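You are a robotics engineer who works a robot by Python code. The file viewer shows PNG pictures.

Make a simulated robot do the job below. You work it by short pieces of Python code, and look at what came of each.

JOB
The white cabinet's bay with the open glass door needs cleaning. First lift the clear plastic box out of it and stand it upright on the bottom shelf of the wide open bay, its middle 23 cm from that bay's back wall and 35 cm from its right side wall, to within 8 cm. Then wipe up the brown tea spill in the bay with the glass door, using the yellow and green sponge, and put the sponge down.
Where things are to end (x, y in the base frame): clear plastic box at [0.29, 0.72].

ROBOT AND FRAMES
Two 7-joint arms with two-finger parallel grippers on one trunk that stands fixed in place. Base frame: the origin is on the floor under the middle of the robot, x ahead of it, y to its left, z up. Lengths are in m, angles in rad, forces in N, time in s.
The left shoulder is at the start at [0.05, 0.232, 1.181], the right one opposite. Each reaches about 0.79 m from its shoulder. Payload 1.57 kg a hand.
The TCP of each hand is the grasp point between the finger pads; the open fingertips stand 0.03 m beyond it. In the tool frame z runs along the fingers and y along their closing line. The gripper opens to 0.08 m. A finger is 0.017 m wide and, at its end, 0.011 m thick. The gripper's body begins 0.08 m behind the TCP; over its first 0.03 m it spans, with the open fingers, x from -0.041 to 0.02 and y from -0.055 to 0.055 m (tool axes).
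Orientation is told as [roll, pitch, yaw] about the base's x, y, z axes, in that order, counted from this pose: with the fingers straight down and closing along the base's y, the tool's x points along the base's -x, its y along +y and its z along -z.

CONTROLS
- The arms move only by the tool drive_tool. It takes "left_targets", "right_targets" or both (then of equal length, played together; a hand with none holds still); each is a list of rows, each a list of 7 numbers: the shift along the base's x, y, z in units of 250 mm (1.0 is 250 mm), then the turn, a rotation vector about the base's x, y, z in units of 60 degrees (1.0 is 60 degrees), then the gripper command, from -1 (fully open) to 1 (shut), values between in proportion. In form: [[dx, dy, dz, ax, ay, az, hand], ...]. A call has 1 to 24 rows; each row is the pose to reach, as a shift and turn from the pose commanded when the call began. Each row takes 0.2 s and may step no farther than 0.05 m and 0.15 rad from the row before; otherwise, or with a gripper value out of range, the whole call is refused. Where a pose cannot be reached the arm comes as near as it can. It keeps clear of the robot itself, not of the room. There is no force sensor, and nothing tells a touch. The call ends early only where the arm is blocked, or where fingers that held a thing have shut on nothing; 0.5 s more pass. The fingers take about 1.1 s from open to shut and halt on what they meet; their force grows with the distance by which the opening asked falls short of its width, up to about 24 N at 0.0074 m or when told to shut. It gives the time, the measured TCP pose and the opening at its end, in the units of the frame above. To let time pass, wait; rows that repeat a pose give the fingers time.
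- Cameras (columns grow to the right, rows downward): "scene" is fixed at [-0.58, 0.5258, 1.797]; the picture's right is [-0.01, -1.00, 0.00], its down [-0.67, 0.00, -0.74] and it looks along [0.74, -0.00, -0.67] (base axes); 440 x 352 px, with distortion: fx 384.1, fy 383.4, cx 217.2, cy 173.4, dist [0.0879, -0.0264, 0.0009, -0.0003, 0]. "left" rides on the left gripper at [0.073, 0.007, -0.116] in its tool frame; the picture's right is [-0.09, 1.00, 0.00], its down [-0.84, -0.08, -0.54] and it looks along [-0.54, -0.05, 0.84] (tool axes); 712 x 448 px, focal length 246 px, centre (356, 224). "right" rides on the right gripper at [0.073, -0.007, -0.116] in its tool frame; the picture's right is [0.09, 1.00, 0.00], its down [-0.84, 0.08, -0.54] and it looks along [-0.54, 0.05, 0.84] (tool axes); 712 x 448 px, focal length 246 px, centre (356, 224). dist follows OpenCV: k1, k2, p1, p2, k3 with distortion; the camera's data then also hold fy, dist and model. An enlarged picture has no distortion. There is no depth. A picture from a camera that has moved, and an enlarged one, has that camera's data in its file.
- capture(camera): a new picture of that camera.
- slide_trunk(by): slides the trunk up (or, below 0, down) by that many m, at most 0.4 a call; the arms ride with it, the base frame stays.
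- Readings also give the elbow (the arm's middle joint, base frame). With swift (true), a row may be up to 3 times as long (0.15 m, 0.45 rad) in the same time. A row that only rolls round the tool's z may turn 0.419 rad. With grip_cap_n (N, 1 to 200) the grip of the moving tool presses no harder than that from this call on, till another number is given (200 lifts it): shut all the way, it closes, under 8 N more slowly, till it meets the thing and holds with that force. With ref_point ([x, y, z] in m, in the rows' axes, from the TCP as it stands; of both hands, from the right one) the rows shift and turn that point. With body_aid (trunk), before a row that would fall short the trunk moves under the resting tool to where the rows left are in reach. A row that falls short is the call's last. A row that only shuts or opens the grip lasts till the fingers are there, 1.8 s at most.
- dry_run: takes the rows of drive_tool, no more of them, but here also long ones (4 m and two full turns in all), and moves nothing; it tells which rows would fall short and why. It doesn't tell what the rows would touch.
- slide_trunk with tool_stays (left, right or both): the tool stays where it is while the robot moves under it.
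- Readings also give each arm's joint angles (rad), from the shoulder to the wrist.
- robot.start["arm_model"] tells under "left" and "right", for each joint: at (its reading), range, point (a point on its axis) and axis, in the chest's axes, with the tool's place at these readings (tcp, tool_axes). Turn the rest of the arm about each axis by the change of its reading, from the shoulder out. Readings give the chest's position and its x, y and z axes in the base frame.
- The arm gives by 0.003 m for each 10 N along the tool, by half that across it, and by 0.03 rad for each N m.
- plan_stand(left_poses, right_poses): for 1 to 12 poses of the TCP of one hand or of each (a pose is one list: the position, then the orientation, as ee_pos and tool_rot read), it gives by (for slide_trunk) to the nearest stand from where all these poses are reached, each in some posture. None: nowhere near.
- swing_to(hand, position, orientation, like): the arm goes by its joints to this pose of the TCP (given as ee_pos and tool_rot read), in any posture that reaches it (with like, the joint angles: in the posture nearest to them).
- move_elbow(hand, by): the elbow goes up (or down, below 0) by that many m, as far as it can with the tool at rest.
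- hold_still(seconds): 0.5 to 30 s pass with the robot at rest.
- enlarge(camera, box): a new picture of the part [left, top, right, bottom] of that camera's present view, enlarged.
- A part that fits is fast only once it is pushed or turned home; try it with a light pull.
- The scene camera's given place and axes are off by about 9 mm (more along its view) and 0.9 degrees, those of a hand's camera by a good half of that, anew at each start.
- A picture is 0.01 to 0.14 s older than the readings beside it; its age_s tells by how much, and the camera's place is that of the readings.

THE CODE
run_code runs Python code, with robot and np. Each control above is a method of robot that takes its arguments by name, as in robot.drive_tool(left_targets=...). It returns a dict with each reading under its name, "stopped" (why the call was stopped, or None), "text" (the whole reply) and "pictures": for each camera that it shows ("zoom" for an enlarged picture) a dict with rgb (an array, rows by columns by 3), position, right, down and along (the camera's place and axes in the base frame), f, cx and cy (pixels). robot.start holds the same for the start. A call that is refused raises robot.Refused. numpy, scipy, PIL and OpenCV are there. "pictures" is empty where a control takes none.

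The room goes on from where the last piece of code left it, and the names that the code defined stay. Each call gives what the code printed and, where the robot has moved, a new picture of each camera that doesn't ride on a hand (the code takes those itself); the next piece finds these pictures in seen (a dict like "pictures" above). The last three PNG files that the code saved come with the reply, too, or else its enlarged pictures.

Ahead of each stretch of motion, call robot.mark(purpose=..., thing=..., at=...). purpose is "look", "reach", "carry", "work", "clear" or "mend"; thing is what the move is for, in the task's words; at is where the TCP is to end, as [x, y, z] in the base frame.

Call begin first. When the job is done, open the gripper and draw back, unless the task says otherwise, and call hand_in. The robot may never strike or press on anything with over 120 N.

Request:
begin()

```text
The code runs in /workdir/runs/start0.
t: 0.0
left_ee_pos: [0.2984, 0.4587, 1.3765]
left_tool_rot: [0.004, -0.001, -0.001]
left_opening: 0.0802
left_joint angles: [2.724, -0.038, 1.822, 1.014, 0.459, 2.011, 2.053]
left_elbow: [0.1766, 0.2389, 1.45]
right_ee_pos: [0.342, 0.0643, 1.3166]
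right_tool_rot: [0.003, 0.002, 0.001]
right_opening: 0.0798
right_joint angles: [2.428, -0.143, -1.546, 0.89, -0.799, 1.981, -1.929]
right_elbow: [0.2413, -0.1693, 1.4]
trunk travel left (down, up): [-0.349, 0.093]
chest position: [0.0003, 0.0002, 1.1804]
chest axes: [[1.0, 0.0004, 0.0], [-0.0004, 1.0, 0.0], [0.0, 0.0, 1.0]]
at 0 s; pictures: scene
```

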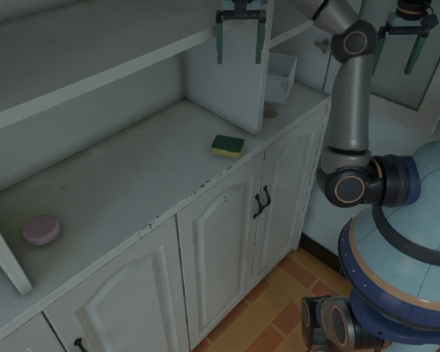

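```python
from PIL import Image
print(robot.start.keys())
print(robot.start['text'])
print(robot.start['arm_model'])
def sv(p,name,scale=1):
    im=Image.fromarray(np.asarray(p['rgb']).astype(np.uint8))
    if scale!=1: im=im.resize((int(im.width*scale),int(im.height*scale)),Image.LANCZOS)
    im.save(name)
S0=robot.capture(camera='scene')['pictures']['scene']
L0=robot.capture(camera='left')['pictures']['left']
R0=robot.capture(camera='right')['pictures']['right']
for p in (S0,L0,R0): print({k:v for k,v in p.items() if k!='rgb'})
sv(S0,'s.png',3);sv(L0,'l.png',2);sv(R0,'r.png',2)
```

```text
dict_keys(['stopped', 'text', 't', 'left_ee_pos', 'left_tool_rot', 'left_opening', 'left_joint angles', 'left_elbow', 'right_ee_pos', 'right_tool_rot', 'right_opening', 'right_joint angles', 'right_elbow', 'trunk travel left (down, up)', 'chest position', 'chest axes', 'pictures', 'arm_model'])
t: 0.0
left_ee_pos: [0.2984, 0.4587, 1.3765]
left_tool_rot: [0.004, -0.001, -0.001]
left_opening: 0.0802
left_joint angles: [2.724, -0.038, 1.822, 1.014, 0.459, 2.011, 2.053]
left_elbow: [0.1766, 0.2389, 1.45]
right_ee_pos: [0.342, 0.0643, 1.3166]
right_tool_rot: [0.003, 0.002, 0.001]
right_opening: 0.0798
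right_joint angles: [2.428, -0.143, -1.546, 0.89, -0.799, 1.981, -1.929]
right_elbow: [0.2413, -0.1693, 1.4]
trunk travel left (down, up): [-0.349, 0.093]
chest position: [0.0003, 0.0002, 1.1804]
chest axes: [[1.0, 0.0004, 0.0], [-0.0004, 1.0, 0.0], [0.0, 0.0, 1.0]]
{'left': {'at': [2.72481, -0.03875, 1.82143, 1.01439, 0.45867, 2.00992, 2.05181], 'range': [[-1.15192, 2.96706], [-0.40143, 2.56563], [-2.56563, 2.56563], [0.03491, 2.51327], [-2.86234, 2.86234], [-2.00713, 2.00713], [-3.00197, 3.00197]], 'point': [[0.05, 0.1677, 0.0], [0.05, 0.2321, 0.0], [0.0857, 0.2287, 0.0807], [0.174, 0.2401, 0.2678], [0.2165, 0.3023, 0.3229], [0.2977, 0.4576, 0.4055], [0.2977, 0.4577, 0.3505]], 'axis': [[0.0, -1.0, 0.0], [-0.9144, 0.0, 0.4048], [-0.4045, 0.0387, -0.9137], [-0.882, 0.2479, 0.4009], [-0.4191, -0.8016, -0.4264], [-0.8863, 0.4631, 0.0004], [-0.0002, -0.0014, 1.0]], 'slides': [False, False, False, False, False, False, False], 'tcp': [0.2978, 0.4579, 0.1955], 'tool_axes': [[-1.0, 0.0005, -0.0002], [0.0005, 1.0, 0.0014], [0.0002, 0.0014, -1.0]]}, 'right': {'at': [2.42793, -0.14294, -1.54689, 0.88942, -0.79936, 1.9806, -1.92876], 'range': [[-1.15192, 2.96706], [-0.40143, 2.56563], [-2.56563, 2.56563], [0.03491, 2.51327], [-2.86234, 2.86234], [-2.00713, 2.00713], [-3.00197, 3.00197]], 'point': [[0.05, -0.1677, 0.0], [0.05, -0.2321, 0.0], [0.1072, -0.2195, 0.0661], [0.2386, -0.1703, 0.2185], [0.2794, -0.1023, 0.2678], [0.3417, 0.064, 0.3453], [0.3417, 0.0641, 0.2903]], 'axis': [[0.0, -1.0, 0.0], [0.756, 0.0, -0.6546], [0.6479, 0.1425, 0.7483], [-0.7536, -0.0236, 0.6569], [0.3216, 0.8583, 0.3998], [-0.9364, 0.351, -0.0003], [0.0008, 0.0013, -1.0]], 'slides': [False, False, False, False, False, False, False], 'tcp': [0.3419, 0.0643, 0.1353], 'tool_axes': [[-1.0, 0.0007, -0.0008], [0.0007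, 1.0, 0.0013], [0.0008, 0.0013, -1.0]]}}
{'position': array([-0.58  ,  0.5258,  1.797 ]), 'right': array([-0.0061, -1.    ,  0.    ]), 'down': array([-0.6677,  0.0041, -0.7444]), 'along': array([ 0.7444, -0.0046, -0.6678]), 'f': 384.1, 'cx': 217.2, 'cy': 173.4, 'fy': 383.4, 'dist': array([ 0.0879, -0.0264,  0.0009, -0.0003,  0.    ]), 'model': 'radial', 'age_s': 0.025}
{'position': array([0.225 , 0.464 , 1.4925]), 'right': array([0.0929, 0.9956, 0.0017]), 'down': array([ 0.8364, -0.079 ,  0.5425]), 'along': array([ 0.5403, -0.049 , -0.84  ]), 'f': 245.5, 'cx': 356.0, 'cy': 224.0, 'age_s': 0.045}
{'position': array([0.2695, 0.0584, 1.4326]), 'right': array([-9.210e-02,  9.958e-01,  9.000e-04]), 'down': array([0.8366, 0.0768, 0.5424]), 'along': array([ 0.54  ,  0.0507, -0.8402]), 'f': 245.5, 'cx': 356.0, 'cy': 224.0, 'age_s': 0.034}
at 0 s; pictures: s.png, l.png, r.png
```

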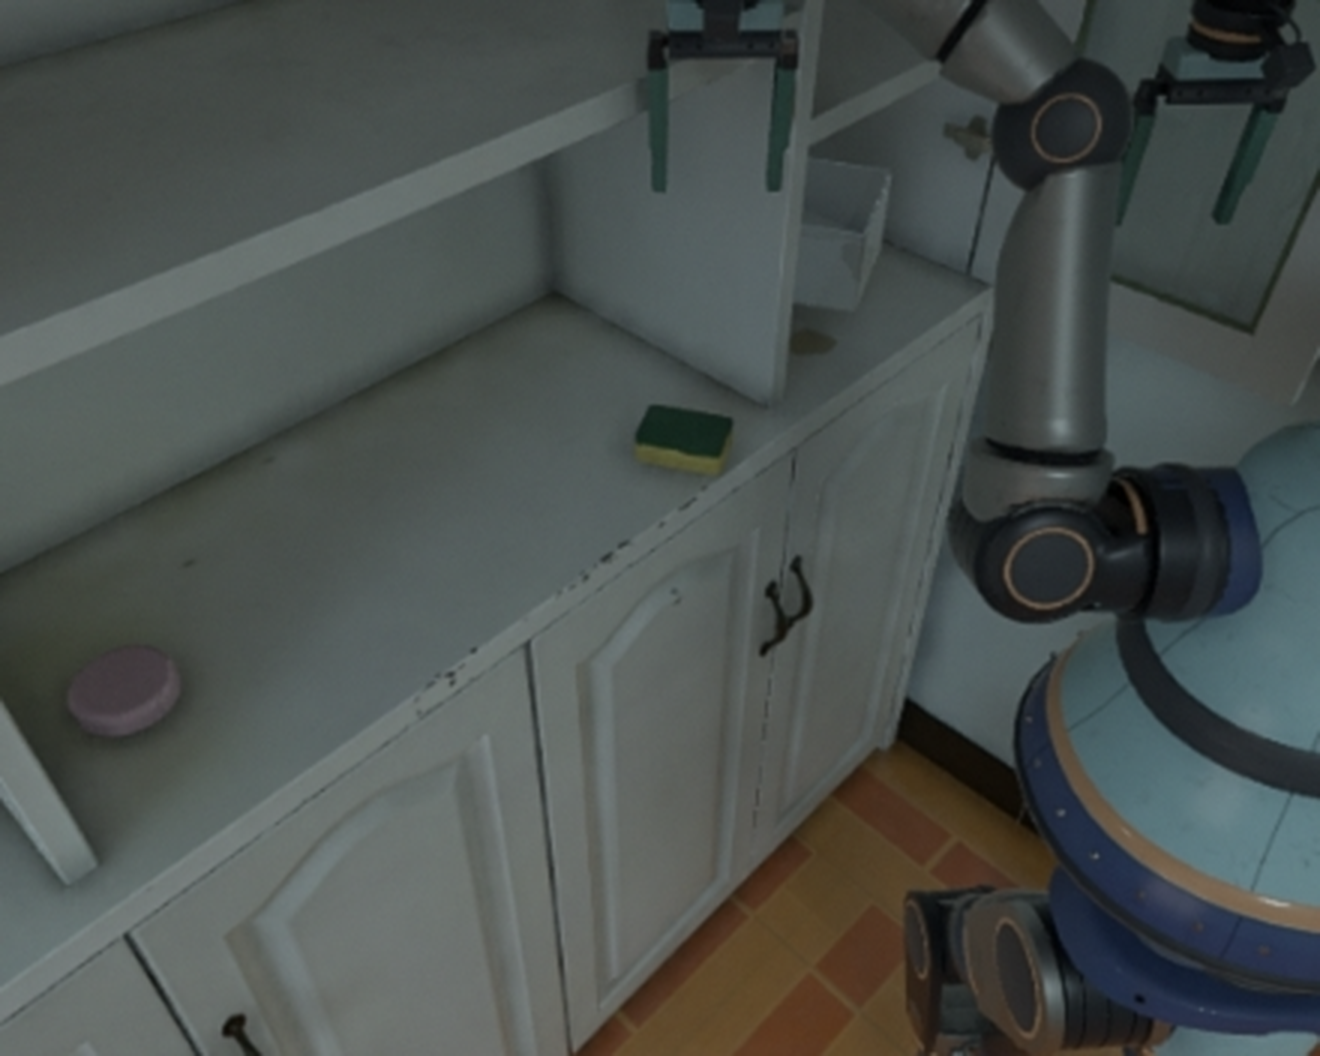

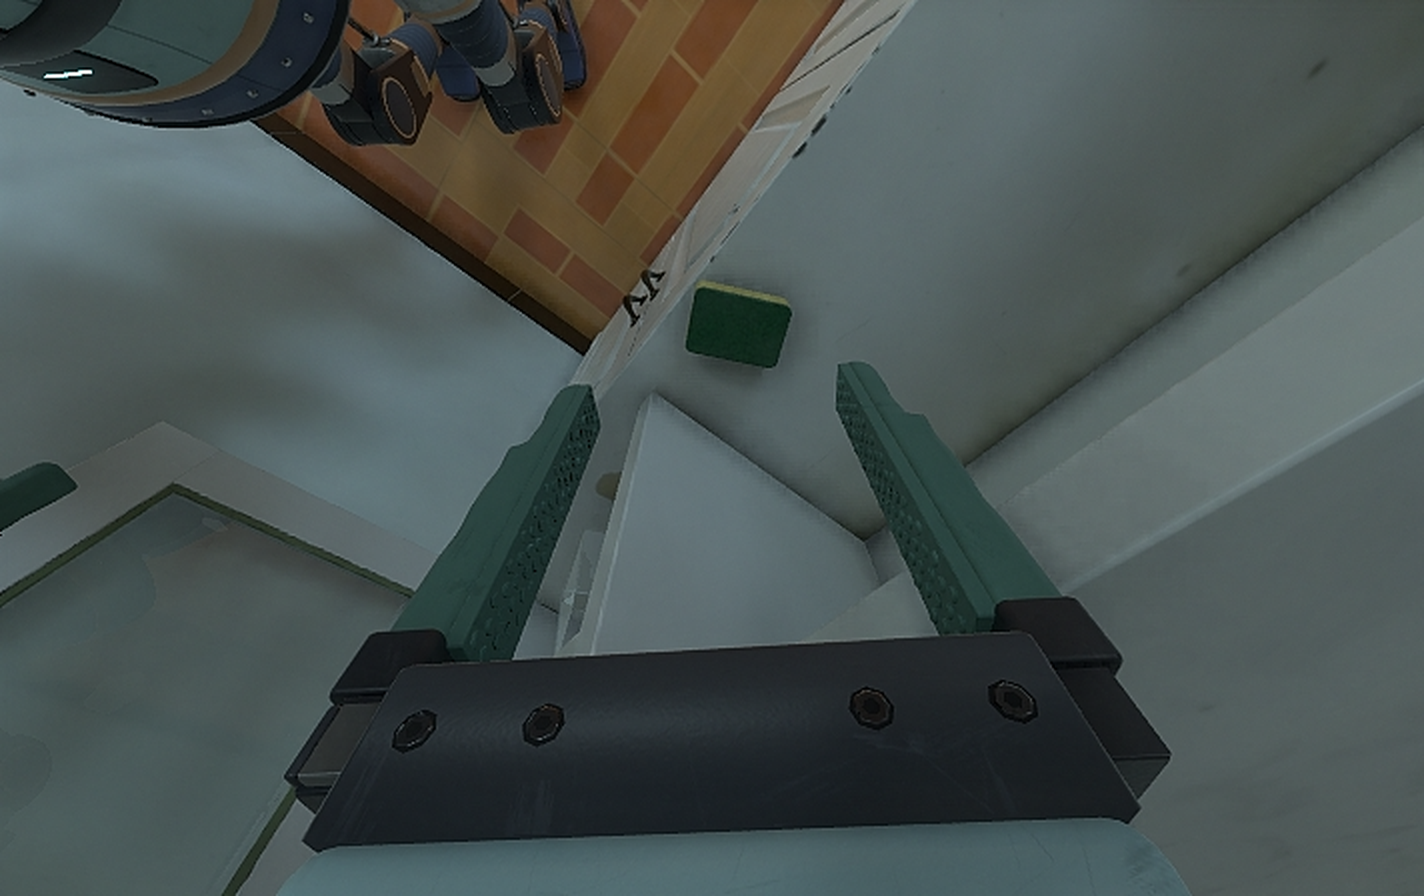

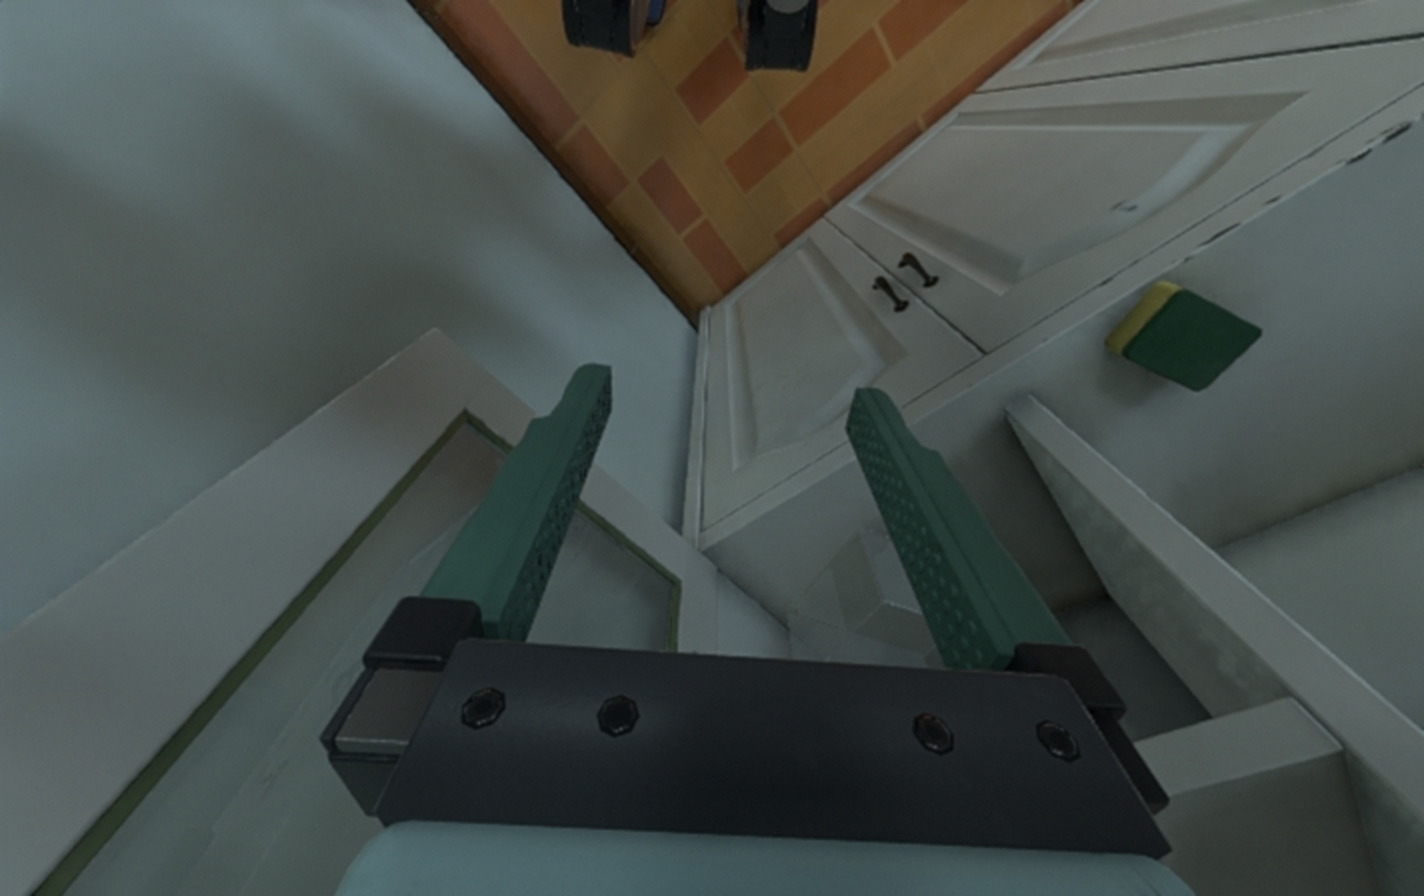

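```python
import cv2
from scipy.spatial.transform import Rotation as Rot
def ray(p,u,v):
    fy=p.get('fy',p['f'])
    if 'dist' in p and p['dist'] is not None:
        K=np.array([[p['f'],0,p['cx']],[0,fy,p['cy']],[0,0,1]])
        x,y=cv2.undistortPoints(np.array([[[u,v]]],float),K,np.array(p['dist'],float))[0,0]
    else:
        x=(u-p['cx'])/p['f'];y=(v-p['cy'])/fy
    d=np.array(p['along'])+x*np.array(p['right'])+y*np.array(p['down'])
    return np.array(p['position']),d/np.linalg.norm(d)
def proj(p,X):
    d=np.array(X,float)-np.array(p['position'])
    z=d@p['along'];x=d@p['right']/z;y=d@p['down']/z
    if 'dist' in p and p['dist'] is not None:
        k1,k2,p1,p2,k3=p['dist'];r2=x*x+y*y;s=1+k1*r2+k2*r2*r2+k3*r2**3
        x,y=x*s+2*p1*x*y+p2*(r2+2*x*x),y*s+p1*(r2+2*y*y)+2*p2*x*y
    return np.array([p['cx']+p['f']*x,p['cy']+p.get('fy',p['f'])*y])
def tri(*obs):
    A=np.zeros((3,3));b=np.zeros(3);rs=[]
    for p,u,v in obs:
        o,d=ray(p,u,v);M=np.eye(3)-np.outer(d,d);A+=M;b+=M@o;rs.append((o,M))
    X=np.linalg.solve(A,b)
    return X.round(4),[round(float(np.linalg.norm(M@(X-o))),4) for o,M in rs]
def onz(p,u,v,z):
    o,d=ray(p,u,v);return o+d*(z-o[2])/d[2]
def gain(p,name,g=1.6,scale=1):
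    a=np.clip(np.asarray(p['rgb']).astype(float)*g,0,255)
    sv({'rgb':a},name,scale)
Z1=robot.enlarge(camera='scene',box=[240,30,340,140])['pictures']['zoom']
Z2=robot.enlarge(camera='scene',box=[190,110,280,180])['pictures']['zoom']
Z3=robot.enlarge(camera='right',box=[330,170,660,380])['pictures']['zoom']
for z in (Z1,Z2,Z3): print(z['rgb'].shape,{k:v for k,v in z.items() if k!='rgb'})
gain(Z1,'z1.png');gain(Z2,'z2.png');gain(Z3,'z3.png',2)
```

```text
(351, 440, 3) {'position': array([-0.58  ,  0.5258,  1.797 ]), 'right': array([-0.0061, -1.    ,  0.    ]), 'down': array([-0.6677,  0.0041, -0.7444]), 'along': array([ 0.7444, -0.0046, -0.6678]), 'f': 1236.7, 'cx': -12.5, 'cy': 457.6, 'age_s': 0.025}
(351, 440, 3) {'position': array([-0.58  ,  0.5258,  1.797 ]), 'right': array([-0.0061, -1.    ,  0.    ]), 'down': array([-0.6677,  0.0041, -0.7444]), 'along': array([ 0.7444, -0.0046, -0.6678]), 'f': 1881.6, 'cx': 133.0, 'cy': 314.3, 'age_s': 0.025}
(448, 712, 3) {'position': array([0.2695, 0.0584, 1.4326]), 'right': array([-9.210e-02,  9.958e-01,  9.000e-04]), 'down': array([0.8366, 0.0768, 0.5424]), 'along': array([ 0.54  ,  0.0507, -0.8402]), 'f': 523.7, 'cx': 59.5, 'cy': 115.2, 'age_s': 0.034}
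at 0 s; pictures: z1.png, z2.png, z3.png
```

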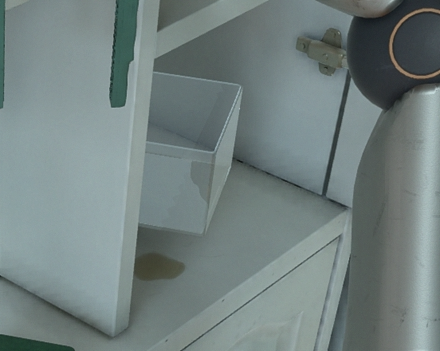

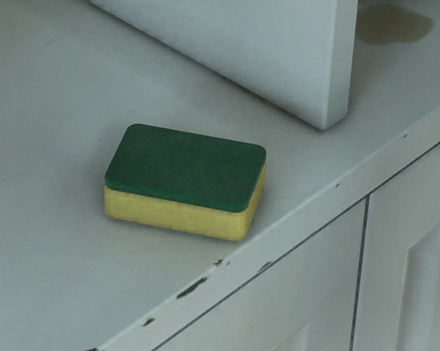

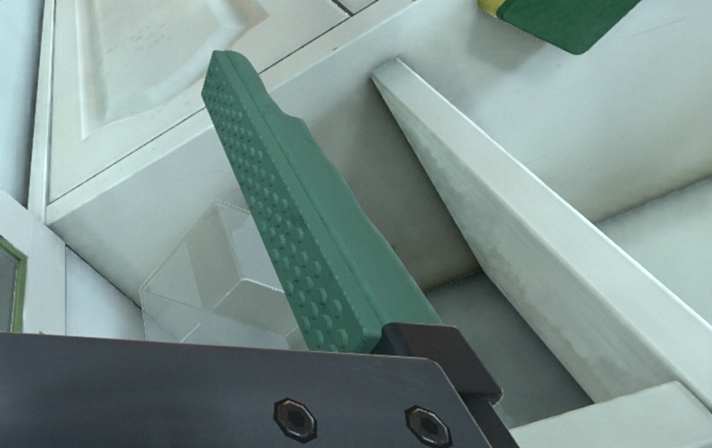

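```python
print('div L',tri((Z2,323,130),(L0,655/2,393/2),(R0,1030/2,393/2)))
print('div L sr',tri((Z2,323,130),(R0,1030/2,393/2)),tri((L0,655/2,393/2),(R0,1030/2,393/2)))
print('div R',tri((Z2,348,114),(R0,1005/2,409/2)))
print('back corner',tri((S0,553/3,291/3),(L0,866/2,540/2)))
print('door gap',tri((Z2,368,195),(R0,987/2,352/2)))
print('sp far left',tri((Z2,130,122),(L0,778/2,369/2),(R0,1200/2,393/2)))
print('sp far right',tri((Z2,268,147),(L0,684/2,351/2),(R0,1120/2,354/2)))
print('sp near right',tri((Z2,246,209),(L0,696/2,287/2),(R0,1183/2,288/2)))
print('sp near left',tri((Z2,103,181),(L0,793/2,307/2),(R0,1265/2,330/2)))
print('front right corner',tri((Z1,350,209),(R0,700/2,549/2)))
Z4=robot.enlarge(camera='left',box=[260,170,420,340])['pictures']['zoom']
Z5=robot.enlarge(camera='scene',box=[255,45,315,125])['pictures']['zoom']
Z6=robot.enlarge(camera='right',box=[380,240,500,340])['pictures']['zoom']
gain(Z4,'z1.png',1.8,2);gain(Z5,'z2.png',1.9,3);gain(Z6,'z3.png',2.2,2)
```

```text
div L (array([0.4536, 0.3828, 1.0238]), [0.0127, 0.0017, 0.0114])
div L sr (array([0.455 , 0.3829, 1.0235]), [0.012, 0.012]) (array([0.4539, 0.3809, 1.0116]), [0.0033, 0.0033])
div R (array([0.4724, 0.3647, 1.025 ]), [0.0113, 0.0113])
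back corner (array([0.676 , 0.6288, 1.0441]), [0.0137, 0.0137])
door gap (array([0.4319, 0.3503, 0.9859]), [0.012, 0.012])
sp far left (array([0.4285, 0.5135, 1.0484]), [0.0141, 0.0038, 0.0106])
sp far right (array([0.4004, 0.4233, 1.0491]), [0.0137, 0.0026, 0.0114])
sp near right (array([0.3421, 0.4415, 1.0473]), [0.0111, 0.0027, 0.0088])
sp near left (array([0.3686, 0.53  , 1.0472]), [0.0136, 0.0049, 0.0093])
front right corner (array([0.6625, 0.0905, 1.0491]), [0.0153, 0.0153])
at 0 s; pictures: z1.png, z2.png, z3.png
```

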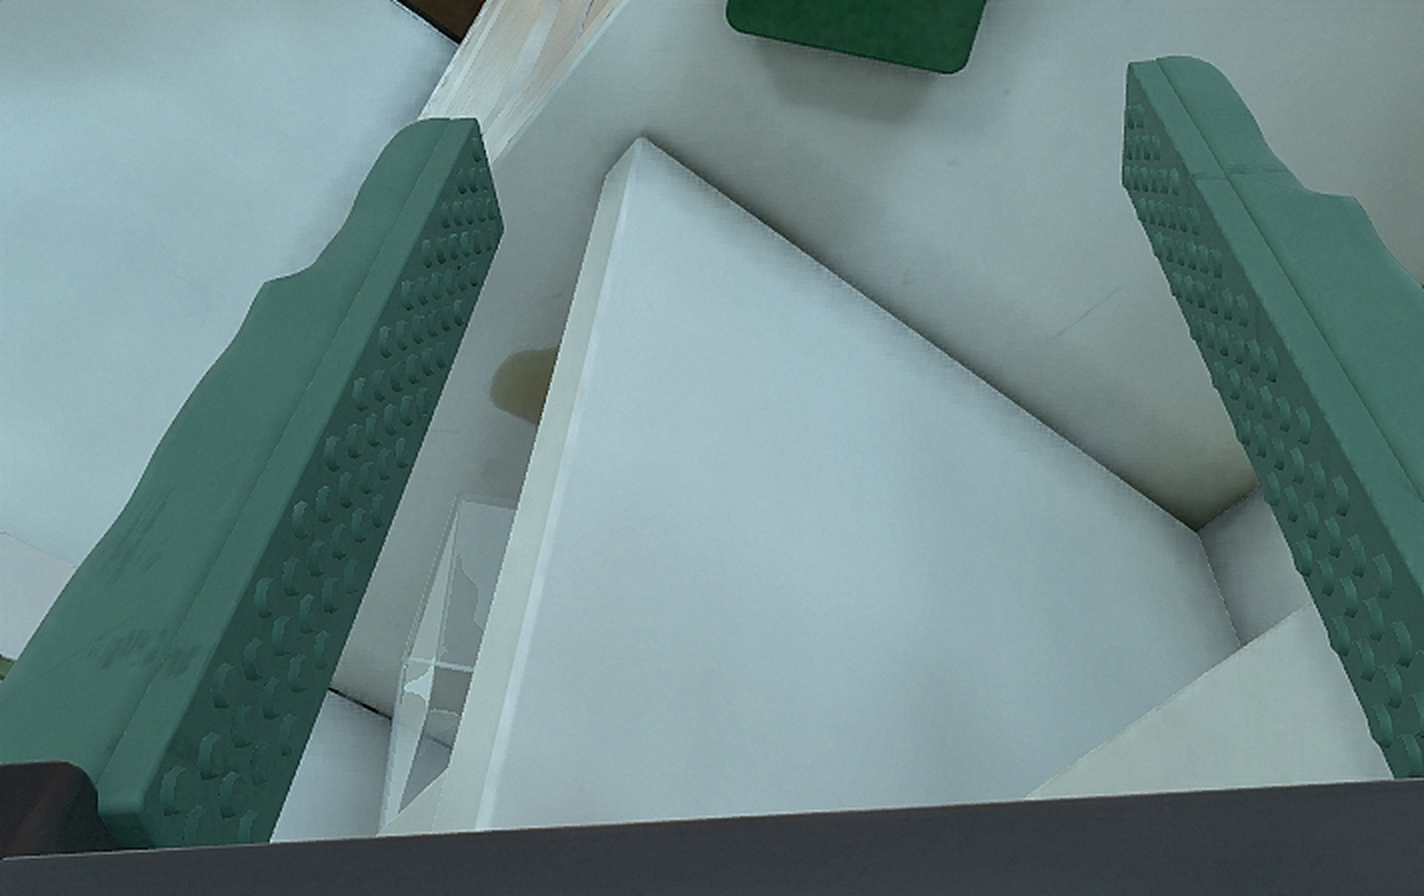

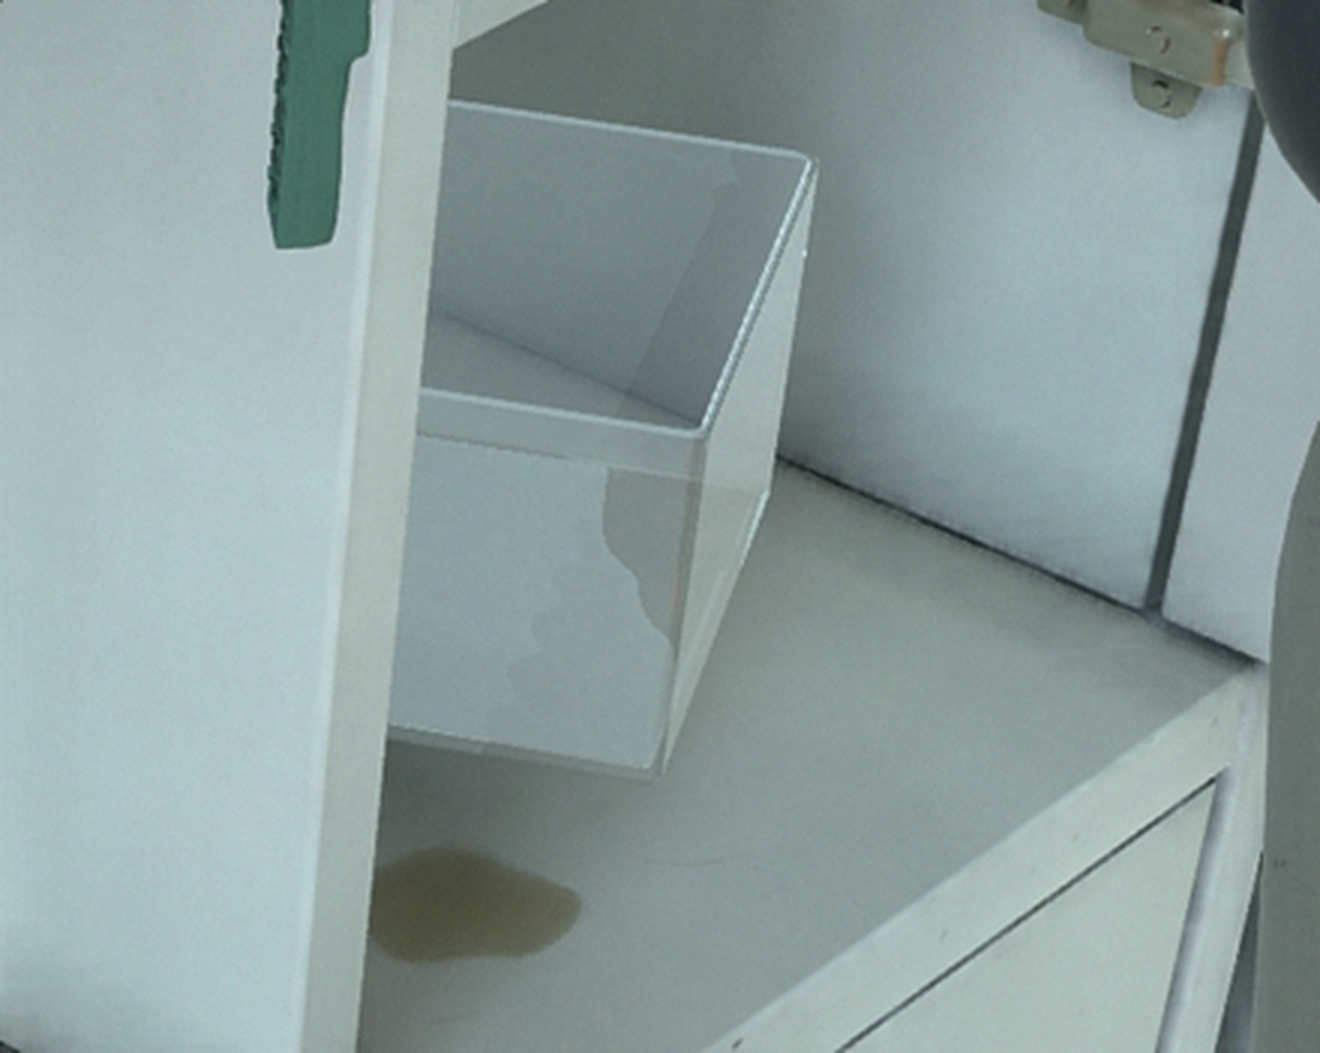

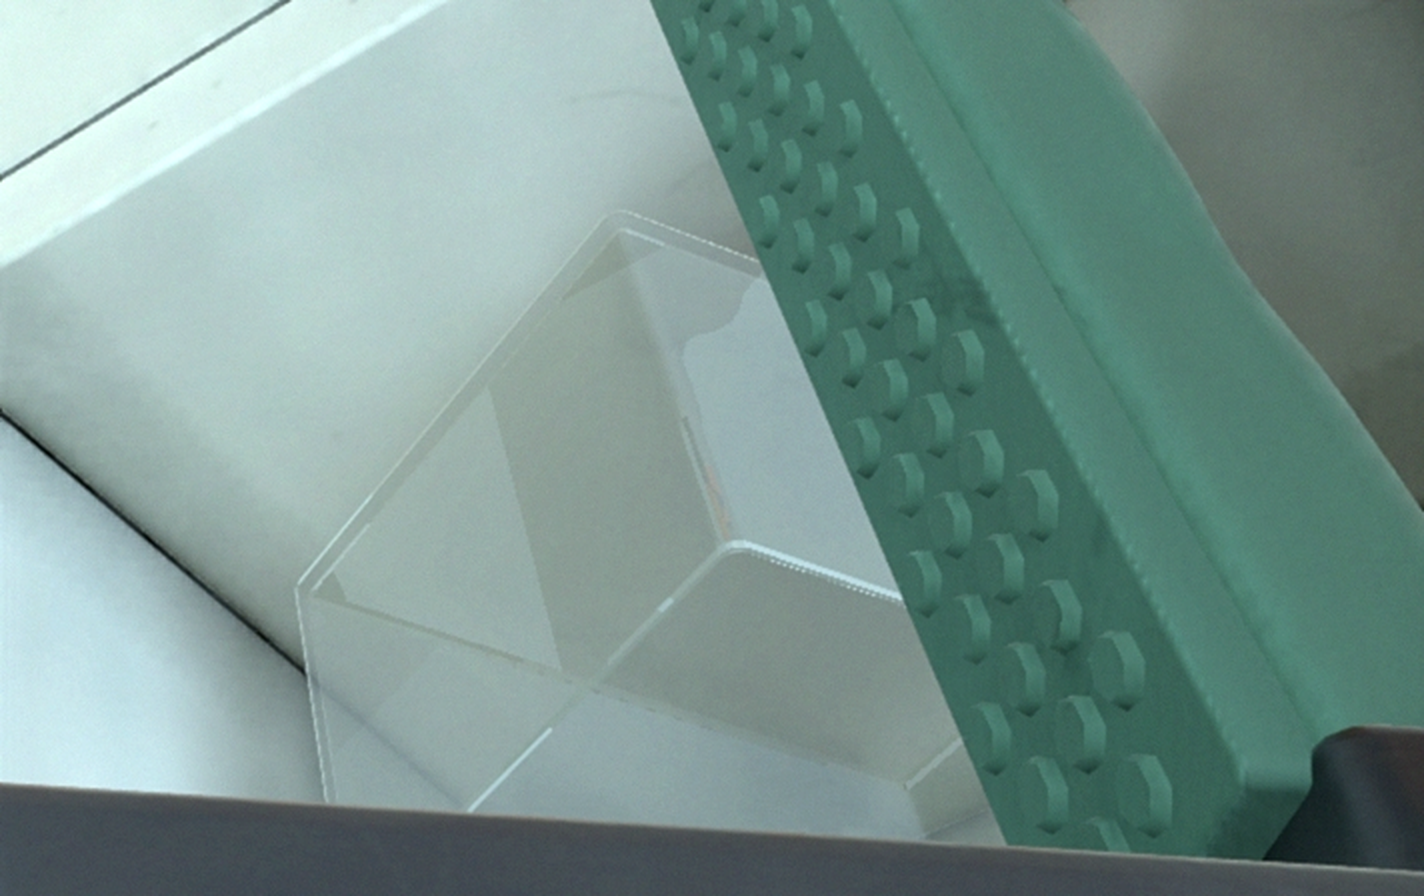

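```python
Z7=robot.enlarge(camera='scene',box=[200,0,320,96])['pictures']['zoom']
Z8=robot.enlarge(camera='scene',box=[320,0,440,140])['pictures']['zoom']
Z9=robot.enlarge(camera='right',box=[470,120,712,390])['pictures']['zoom']
gain(Z7,'z1.png',1.8,3);gain(Z8,'z2.png',1.9,3);gain(Z9,'z3.png',2.0,2)
```

```text
at 0 s; pictures: z1.png, z2.png, z3.png
```

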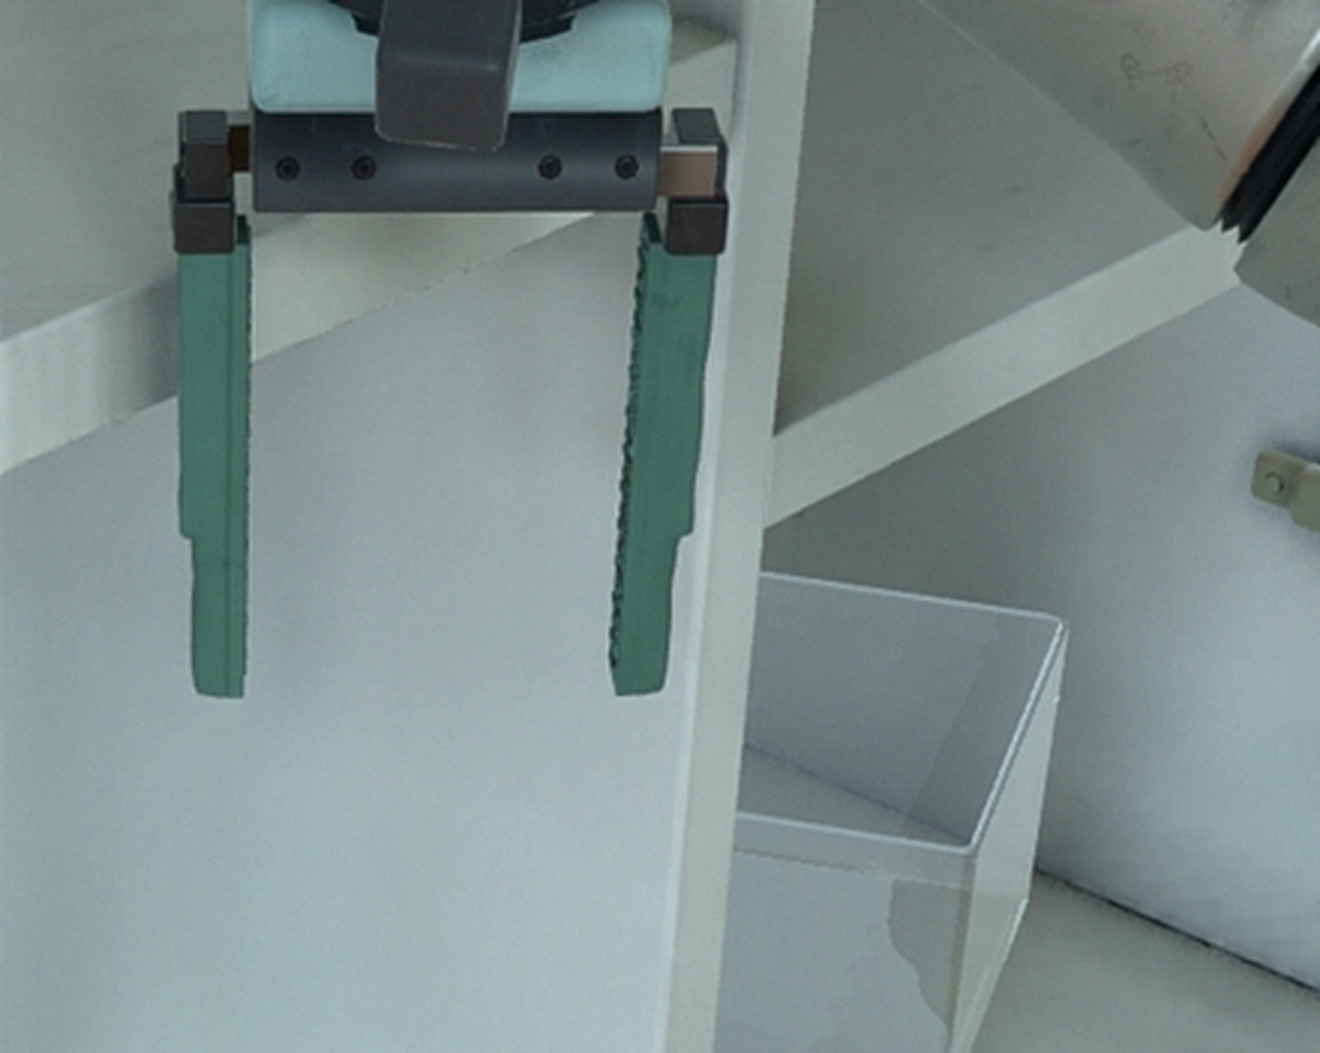

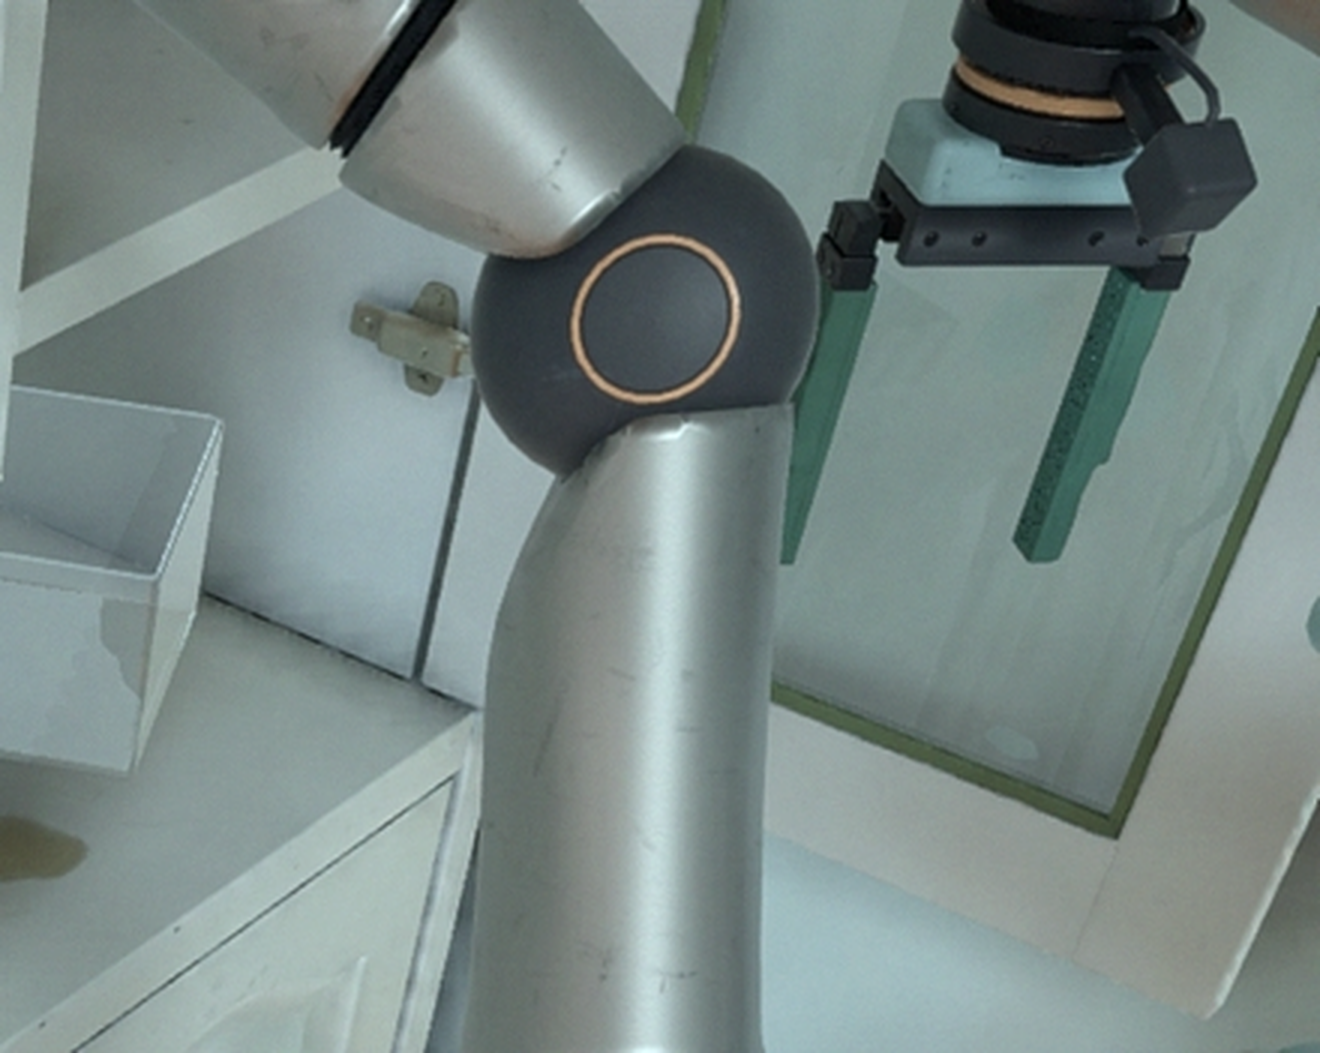

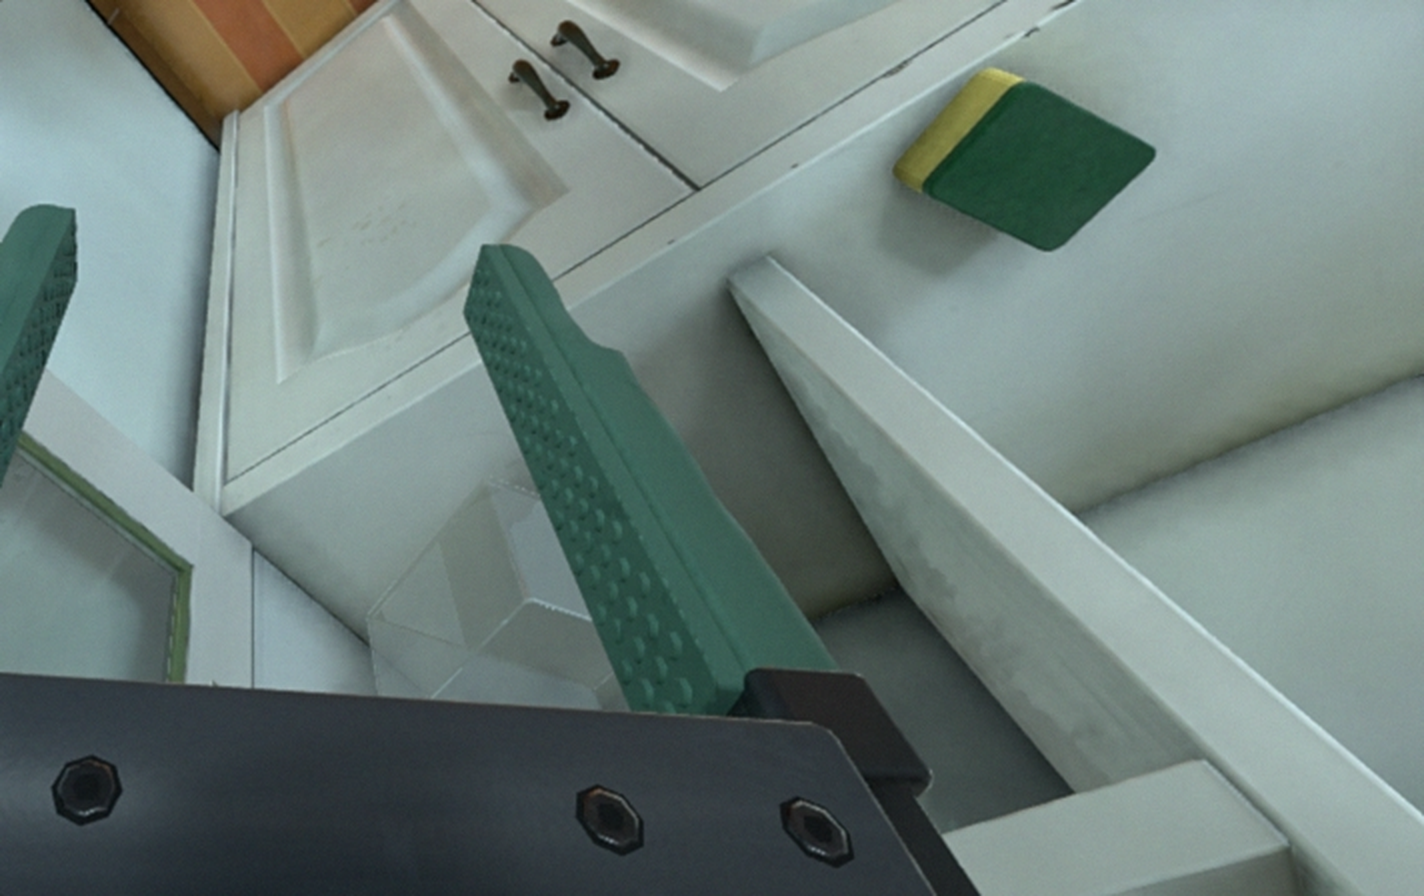

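```python
from scipy.optimize import least_squares
R00=np.diag([-1.,1,-1])
def toolR(rpy): return Rot.from_euler('xyz',rpy).as_matrix()@R00
def rpy_of(R): return Rot.from_matrix(R@R00.T).as_euler('xyz')
st=robot.start
def tag(p,cam,rd=None):
    p['cam']=cam
    if cam!='scene':
        p['tR']=toolR(rd[cam+'_tool_rot']);p['tP']=np.array(rd[cam+'_ee_pos'])
    return p
for p in (S0,Z1,Z2,Z5,Z7,Z8): tag(p,'scene')
for p in (L0,Z4): tag(p,'left',st)
for p in (R0,Z3,Z6,Z9): tag(p,'right',st)
def corr(p,V):
    c=p['cam'];dp=np.array([V[c+k] for k in('x','y','z')]);dr=np.array([V[c+k] for k in('a','b','c')])
    C=np.array([p['right'],p['down'],p['along']]).T
    q=dict(p);q['position']=np.array(p['position'])+C@dp
    C2=C@Rot.from_rotvec(dr).as_matrix();q['right'],q['down'],q['along']=C2.T
    return q
V0=dict(Ox=.454,Oy=.381,H=1.012,th=.82,td=.022,D=.33,fr=.035,W=.35,zs0=1.25,zs1=1.28,bs=.02,zw0=1.25,zw1=1.28,bw=.03,WL=.85,
 gx=.35,gy=-.2,gz=1.08,dx=.3,dy=-.25,dz=1.02,bx=.6,by=.25,byaw=-.3,bL=.15,bW=.15,bh=.11,
 sx=.385,sy=.477,syaw=-.3,sL=.065,sW=.095,sh=.03,ga=.01,gzz=.98,gb=-.035,hx=.66,hy=.1)
PRI={}
for c,sp,sr in(('scene',.007,.011),('left',.0035,.006),('right',.0035,.006)):
    for k in'xyz':V0[c+k]=0;PRI[c+k]=sp
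    for k in'abc':V0[c+k]=0;PRI[c+k]=sr
PRI['scenez']=.012
def cab(V,a,b,z):
    t=V['th'];return np.array([V['Ox']+a*np.sin(t)+b*np.cos(t),V['Oy']-a*np.cos(t)+b*np.sin(t),z])
def boxp(V,i,j,k):
    t=V['byaw'];e1=np.array([np.cos(t),np.sin(t),0]);e2=np.array([-np.sin(t),np.cos(t),0])
    return np.array([V['bx'],V['by'],V['H']+k*V['bh']])+i*V['bL']*e1+j*V['bW']*e2
def spp(V,i,j,k):
    t=V['syaw'];e1=np.array([np.cos(t),np.sin(t),0]);e2=np.array([-np.sin(t),np.cos(t),0])
    return np.array([V['sx'],V['sy'],V['H']+k*V['sh']])+i*V['sL']/2*e1+j*V['sW']/2*e2
OBS=[]
def P(f,*obs,w=1):
    for p,u,v,s in obs: OBS.append(('p',f,None,p,u/s,v/s,w))
def Ln(f,g,*obs,w=1):
    for p,u,v,s in obs: OBS.append(('l',f,g,p,u/s,v/s,w))
def tip(h,x,y): 
    X=np.array(st[h+'_ee_pos'])+toolR(st[h+'_tool_rot'])@np.array([x,y,.03]);return lambda V:X
P(tip('left',.0085,.04),(Z7,243,696,3),(Z4,1130,64,2),w=.5)
P(tip('left',.0085,-.04),(Z7,617,695,3),(Z4,478,119,2),w=.5)
P(tip('left',-.0085,.04),(Z4,1122,185,2),w=.5);P(tip('left',-.0085,-.04),(Z4,503,230,2),w=.5)
P(tip('right',.0085,.04),(Z8,794,563,3),(Z9,483,245,2),w=.5)
P(tip('right',.0085,-.04),(Z8,1029,562,3),(Z9,75,209,2),w=.5)
P(tip('right',-.0085,.04),(Z9,463,314,2),w=.5);P(tip('right',-.0085,-.04),(Z9,77,276,2),(Z8,1013,541,3),w=.5)
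P(lambda V:cab(V,0,0,V['H']),(Z2,323,130,1),(Z4,643,135,2),(Z9,769,256,2))
P(lambda V:cab(V,V['td'],0,V['H']),(Z2,348,114,1),(Z4,605,178,2),(Z9,726,281,2))
P(lambda V:cab(V,0,V['D'],V['H']),(S0,553,291,3),(Z4,1198,531,2))
P(lambda V:cab(V,V['td'],V['D'],V['H']),(Z9,900,587,2))
Ln(lambda V:cab(V,V['td'],0,1),lambda V:cab(V,V['td'],0,1.3),(Z7,815,0,3),(Z7,716,1040,3),(Z4,447,765,2),(Z9,1203,758,2))
Ln(lambda V:cab(V,0,0,1),lambda V:cab(V,0,0,1.3),(Z9,1422,820,2),(Z9,1075,514,2),(Z4,487,825,2),(Z7,660,1040,3))
Ln(lambda V:cab(V,-.5,V['D'],V['H']),lambda V:cab(V,0,V['D'],V['H']),(S0,0,574,3),(L0,1424,122,2),(L0,970,464,2),(Z9,1424,374,2),(Z9,1080,514,2))
Ln(lambda V:cab(V,-.5,-V['fr'],V['H']),lambda V:cab(V,0.2,-V['fr'],V['H']),(Z9,228,514,2),(Z9,1080,2,2),(Z9,580,303,2),(Z4,500,160,2),(Z4,628,0,2),(L0,915,0,2),(Z2,100,348,1),(Z2,438,109,1),(Z5,1250,662,3),(S0,0,990,3))
Ln(lambda V:cab(V,V['W'],0,V['H']),lambda V:cab(V,V['W'],.3,V['H']),(Z5,780,457,3),(Z5,1140,610,3),(Z6,0,411,2),(Z6,302,673,2),(Z4,330,689,2),(Z4,390,717,2))
P(lambda V:cab(V,V['td'],V['bs'],V['zs0']),(Z9,1202,759,2));P(lambda V:cab(V,V['td'],V['bs'],V['zs1']),(Z9,1288,846,2))
Ln(lambda V:cab(V,0,V['bs'],V['zs0']),lambda V:cab(V,.3,V['bs'],V['zs0']),(Z7,765,528,3),(Z7,1230,277,3),(Z9,945,833,2),(Z4,440,772,2))
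Ln(lambda V:cab(V,0,V['bs'],V['zs1']),lambda V:cab(V,.3,V['bs'],V['zs1']),(Z7,777,435,3),(Z7,1200,225,3),(Z9,1100,895,2))
Ln(lambda V:cab(V,0,V['bw'],V['zw0']),lambda V:cab(V,-.3,V['bw'],V['zw0']),(Z7,0,473,3),(Z7,590,213,3),(S0,0,385,3),(Z4,1030,797,2),(Z4,1303,609,2),(L0,1424,215,2))
Ln(lambda V:cab(V,0,V['bw'],V['zw1']),lambda V:cab(V,-.3,V['bw'],V['zw1']),(Z7,0,343,3),(S0,0,337,3),(L0,1424,378,2),(L0,1070,592,2))
P(lambda V:np.array([V['gx'],V['gy'],V['gz']]),(Z8,1119,838,3),(L0,174,483,2),(R0,466,408,2))
P(lambda V:np.array([V['dx'],V['dy'],V['dz']]),(Z8,1212,1019,3),(L0,163,421,2),(R0,436,327,2))
P(lambda V:boxp(V,0,0,0),(Z5,660,782,3),(Z6,617,207,2),(Z4,456,493,2))
P(lambda V:boxp(V,0,0,1),(Z5,706,434,3),(Z6,732,541,2),(Z4,403,657,2))
P(lambda V:boxp(V,1,0,0),(Z5,770,497,3),(Z6,296,586,2))
P(lambda V:boxp(V,1,0,1),(Z5,818,156,3))
Ln(lambda V:boxp(V,0,0,1),lambda V:boxp(V,0,1,1),(Z5,422,392,3),(Z6,900,598,2),(Z4,473,668,2))
Ln(lambda V:boxp(V,1,0,1),lambda V:boxp(V,1,1,1),(Z5,450,101,3))
Ln(lambda V:boxp(V,0,0,0),lambda V:boxp(V,0,1,0),(Z5,388,739,3),(Z6,758,260,2))
Ln(lambda V:boxp(V,0,0,1),lambda V:boxp(V,1,0,1),(Z6,468,810,2))
P(lambda V:boxp(V,.98,.98,.04),(Z6,907,787,2),w=.3)
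P(lambda V:spp(V,1,1,1),(Z2,130,122,1),(L0,778,369,2),(Z9,1050,256,2),w=.6)
P(lambda V:spp(V,1,-1,1),(Z2,269,147,1),(L0,684,351,2),(Z9,918,190,2),w=.6)
P(lambda V:spp(V,-1,-1,1),(Z2,246,208,1),(L0,696,287,2),(Z9,1030,79,2),w=.6)
P(lambda V:spp(V,-1,1,1),(Z2,102,180,1),(L0,793,307,2),(Z9,1161,151,2),w=.6)
P(lambda V:cab(V,V['ga'],V['gb'],V['gzz']),(Z2,368,195,1),(Z9,699,189,2))
Ln(lambda V:cab(V,V['ga'],V['gb'],.5),lambda V:cab(V,V['ga'],V['gb'],.9),(R0,826,217,2),(S0,753,850,3))
P(lambda V:cab(V,-V['WL'],0,V['H']),(S0,97,866,3))
P(lambda V:np.array([V['hx'],V['hy'],V['H']]),(Z5,1152,613,3),(Z9,253,546,2))
def resid(x,keys,verbose=False):
    V=dict(zip(keys,x));r=[];cache={}
    for i,(k,f,g,p,u,v,w) in enumerate(OBS):
        if id(p) not in cache: cache[id(p)]=corr(p,V)
        q=cache[id(p)];sig=p['f']*(.0012 if p['cam']=='scene' else .002)/w
        if k=='p': e=(proj(q,f(V))-[u,v])/sig
        else:
            o,d=ray(q,u,v);n=np.cross(f(V)-o,g(V)-o);n/=np.linalg.norm(n);e=np.array([n@d*p['f']/sig])
        if verbose and np.abs(e).max()>2: print(i,k,p['cam'],round(u),round(v),e.round(1))
        r+=list(e)
    r+=[V[k]/s for k,s in PRI.items()]
    return np.array(r)
def fit():
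    global V
    keys=list(V0);s=least_squares(resid,[V0[k] for k in keys],args=(keys,),loss='soft_l1',x_scale=.01)
    V=dict(zip(keys,s.x));resid(s.x,keys,True)
    sd=np.sqrt(np.diag(np.linalg.pinv(s.jac.T@s.jac)))
    print(s.cost,', '.join(f'{k}={V[k]:.4f}±{e:.4f}' for k,e in zip(keys,sd)));V0.update(V)
fit()
print(cab(V,-.35,V['D']-.23,0))
```

```text
68 l left 712 189 [-4.2]
69 l left 535 296 [2.1]
29.28415019884466 Ox=0.4575±0.0011, Oy=0.3783±0.0008, H=0.9990±0.0019, th=0.7878±0.0028, td=0.0276±0.0007, D=0.3532±0.0017, fr=0.0406±0.0007, W=0.3924±0.0016, zs0=1.2946±0.0013, zs1=1.3191±0.0012, bs=0.0005±0.0012, zw0=1.3989±0.0042, zw1=1.4258±0.0033, bw=0.0012±0.0050, WL=0.7822±0.0029, gx=0.4861±0.0020, gy=-0.1410±0.0022, gz=1.0673±0.0026, dx=0.4424±0.0020, dy=-0.1874±0.0026, dz=1.0017±0.0030, bx=0.6438±0.0015, by=0.2558±0.0013, byaw=-0.3381±0.0072, bL=0.1692±0.0017, bW=0.2272±0.0060, bh=0.1088±0.0009, sx=0.3860±0.0013, sy=0.4749±0.0011, syaw=-0.3012±0.0105, sL=0.0644±0.0011, sW=0.0948±0.0014, sh=0.0283±0.0014, ga=0.0074±0.0010, gzz=0.9591±0.0026, gb=-0.0383±0.0016, hx=0.7324±0.0023, hy=0.0989±0.0018, scenex=0.0031±0.0033, sceney=0.0006±0.0026, scenez=0.0127±0.0036, scenea=-0.0193±0.0023, sceneb=0.0054±0.0028, scenec=0.0066±0.0022, leftx=0.0004±0.0005, lefty=0.0009±0.0006, leftz=-0.0010±0.0011, lefta=0.0081±0.0026, leftb=-0.0001±0.0023, leftc=-0.0023±0.0025, rightx=-0.0063±0.0006, righty=-0.0029±0.0007, rightz=-0.0022±0.0011, righta=-0.0087±0.0023, rightb=-0.0075±0.0027, rightc=-0.0044±0.0025
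[0.29630124 0.71255992 0.        ]
at 0 s; pictures: none, as the robot has not moved
```

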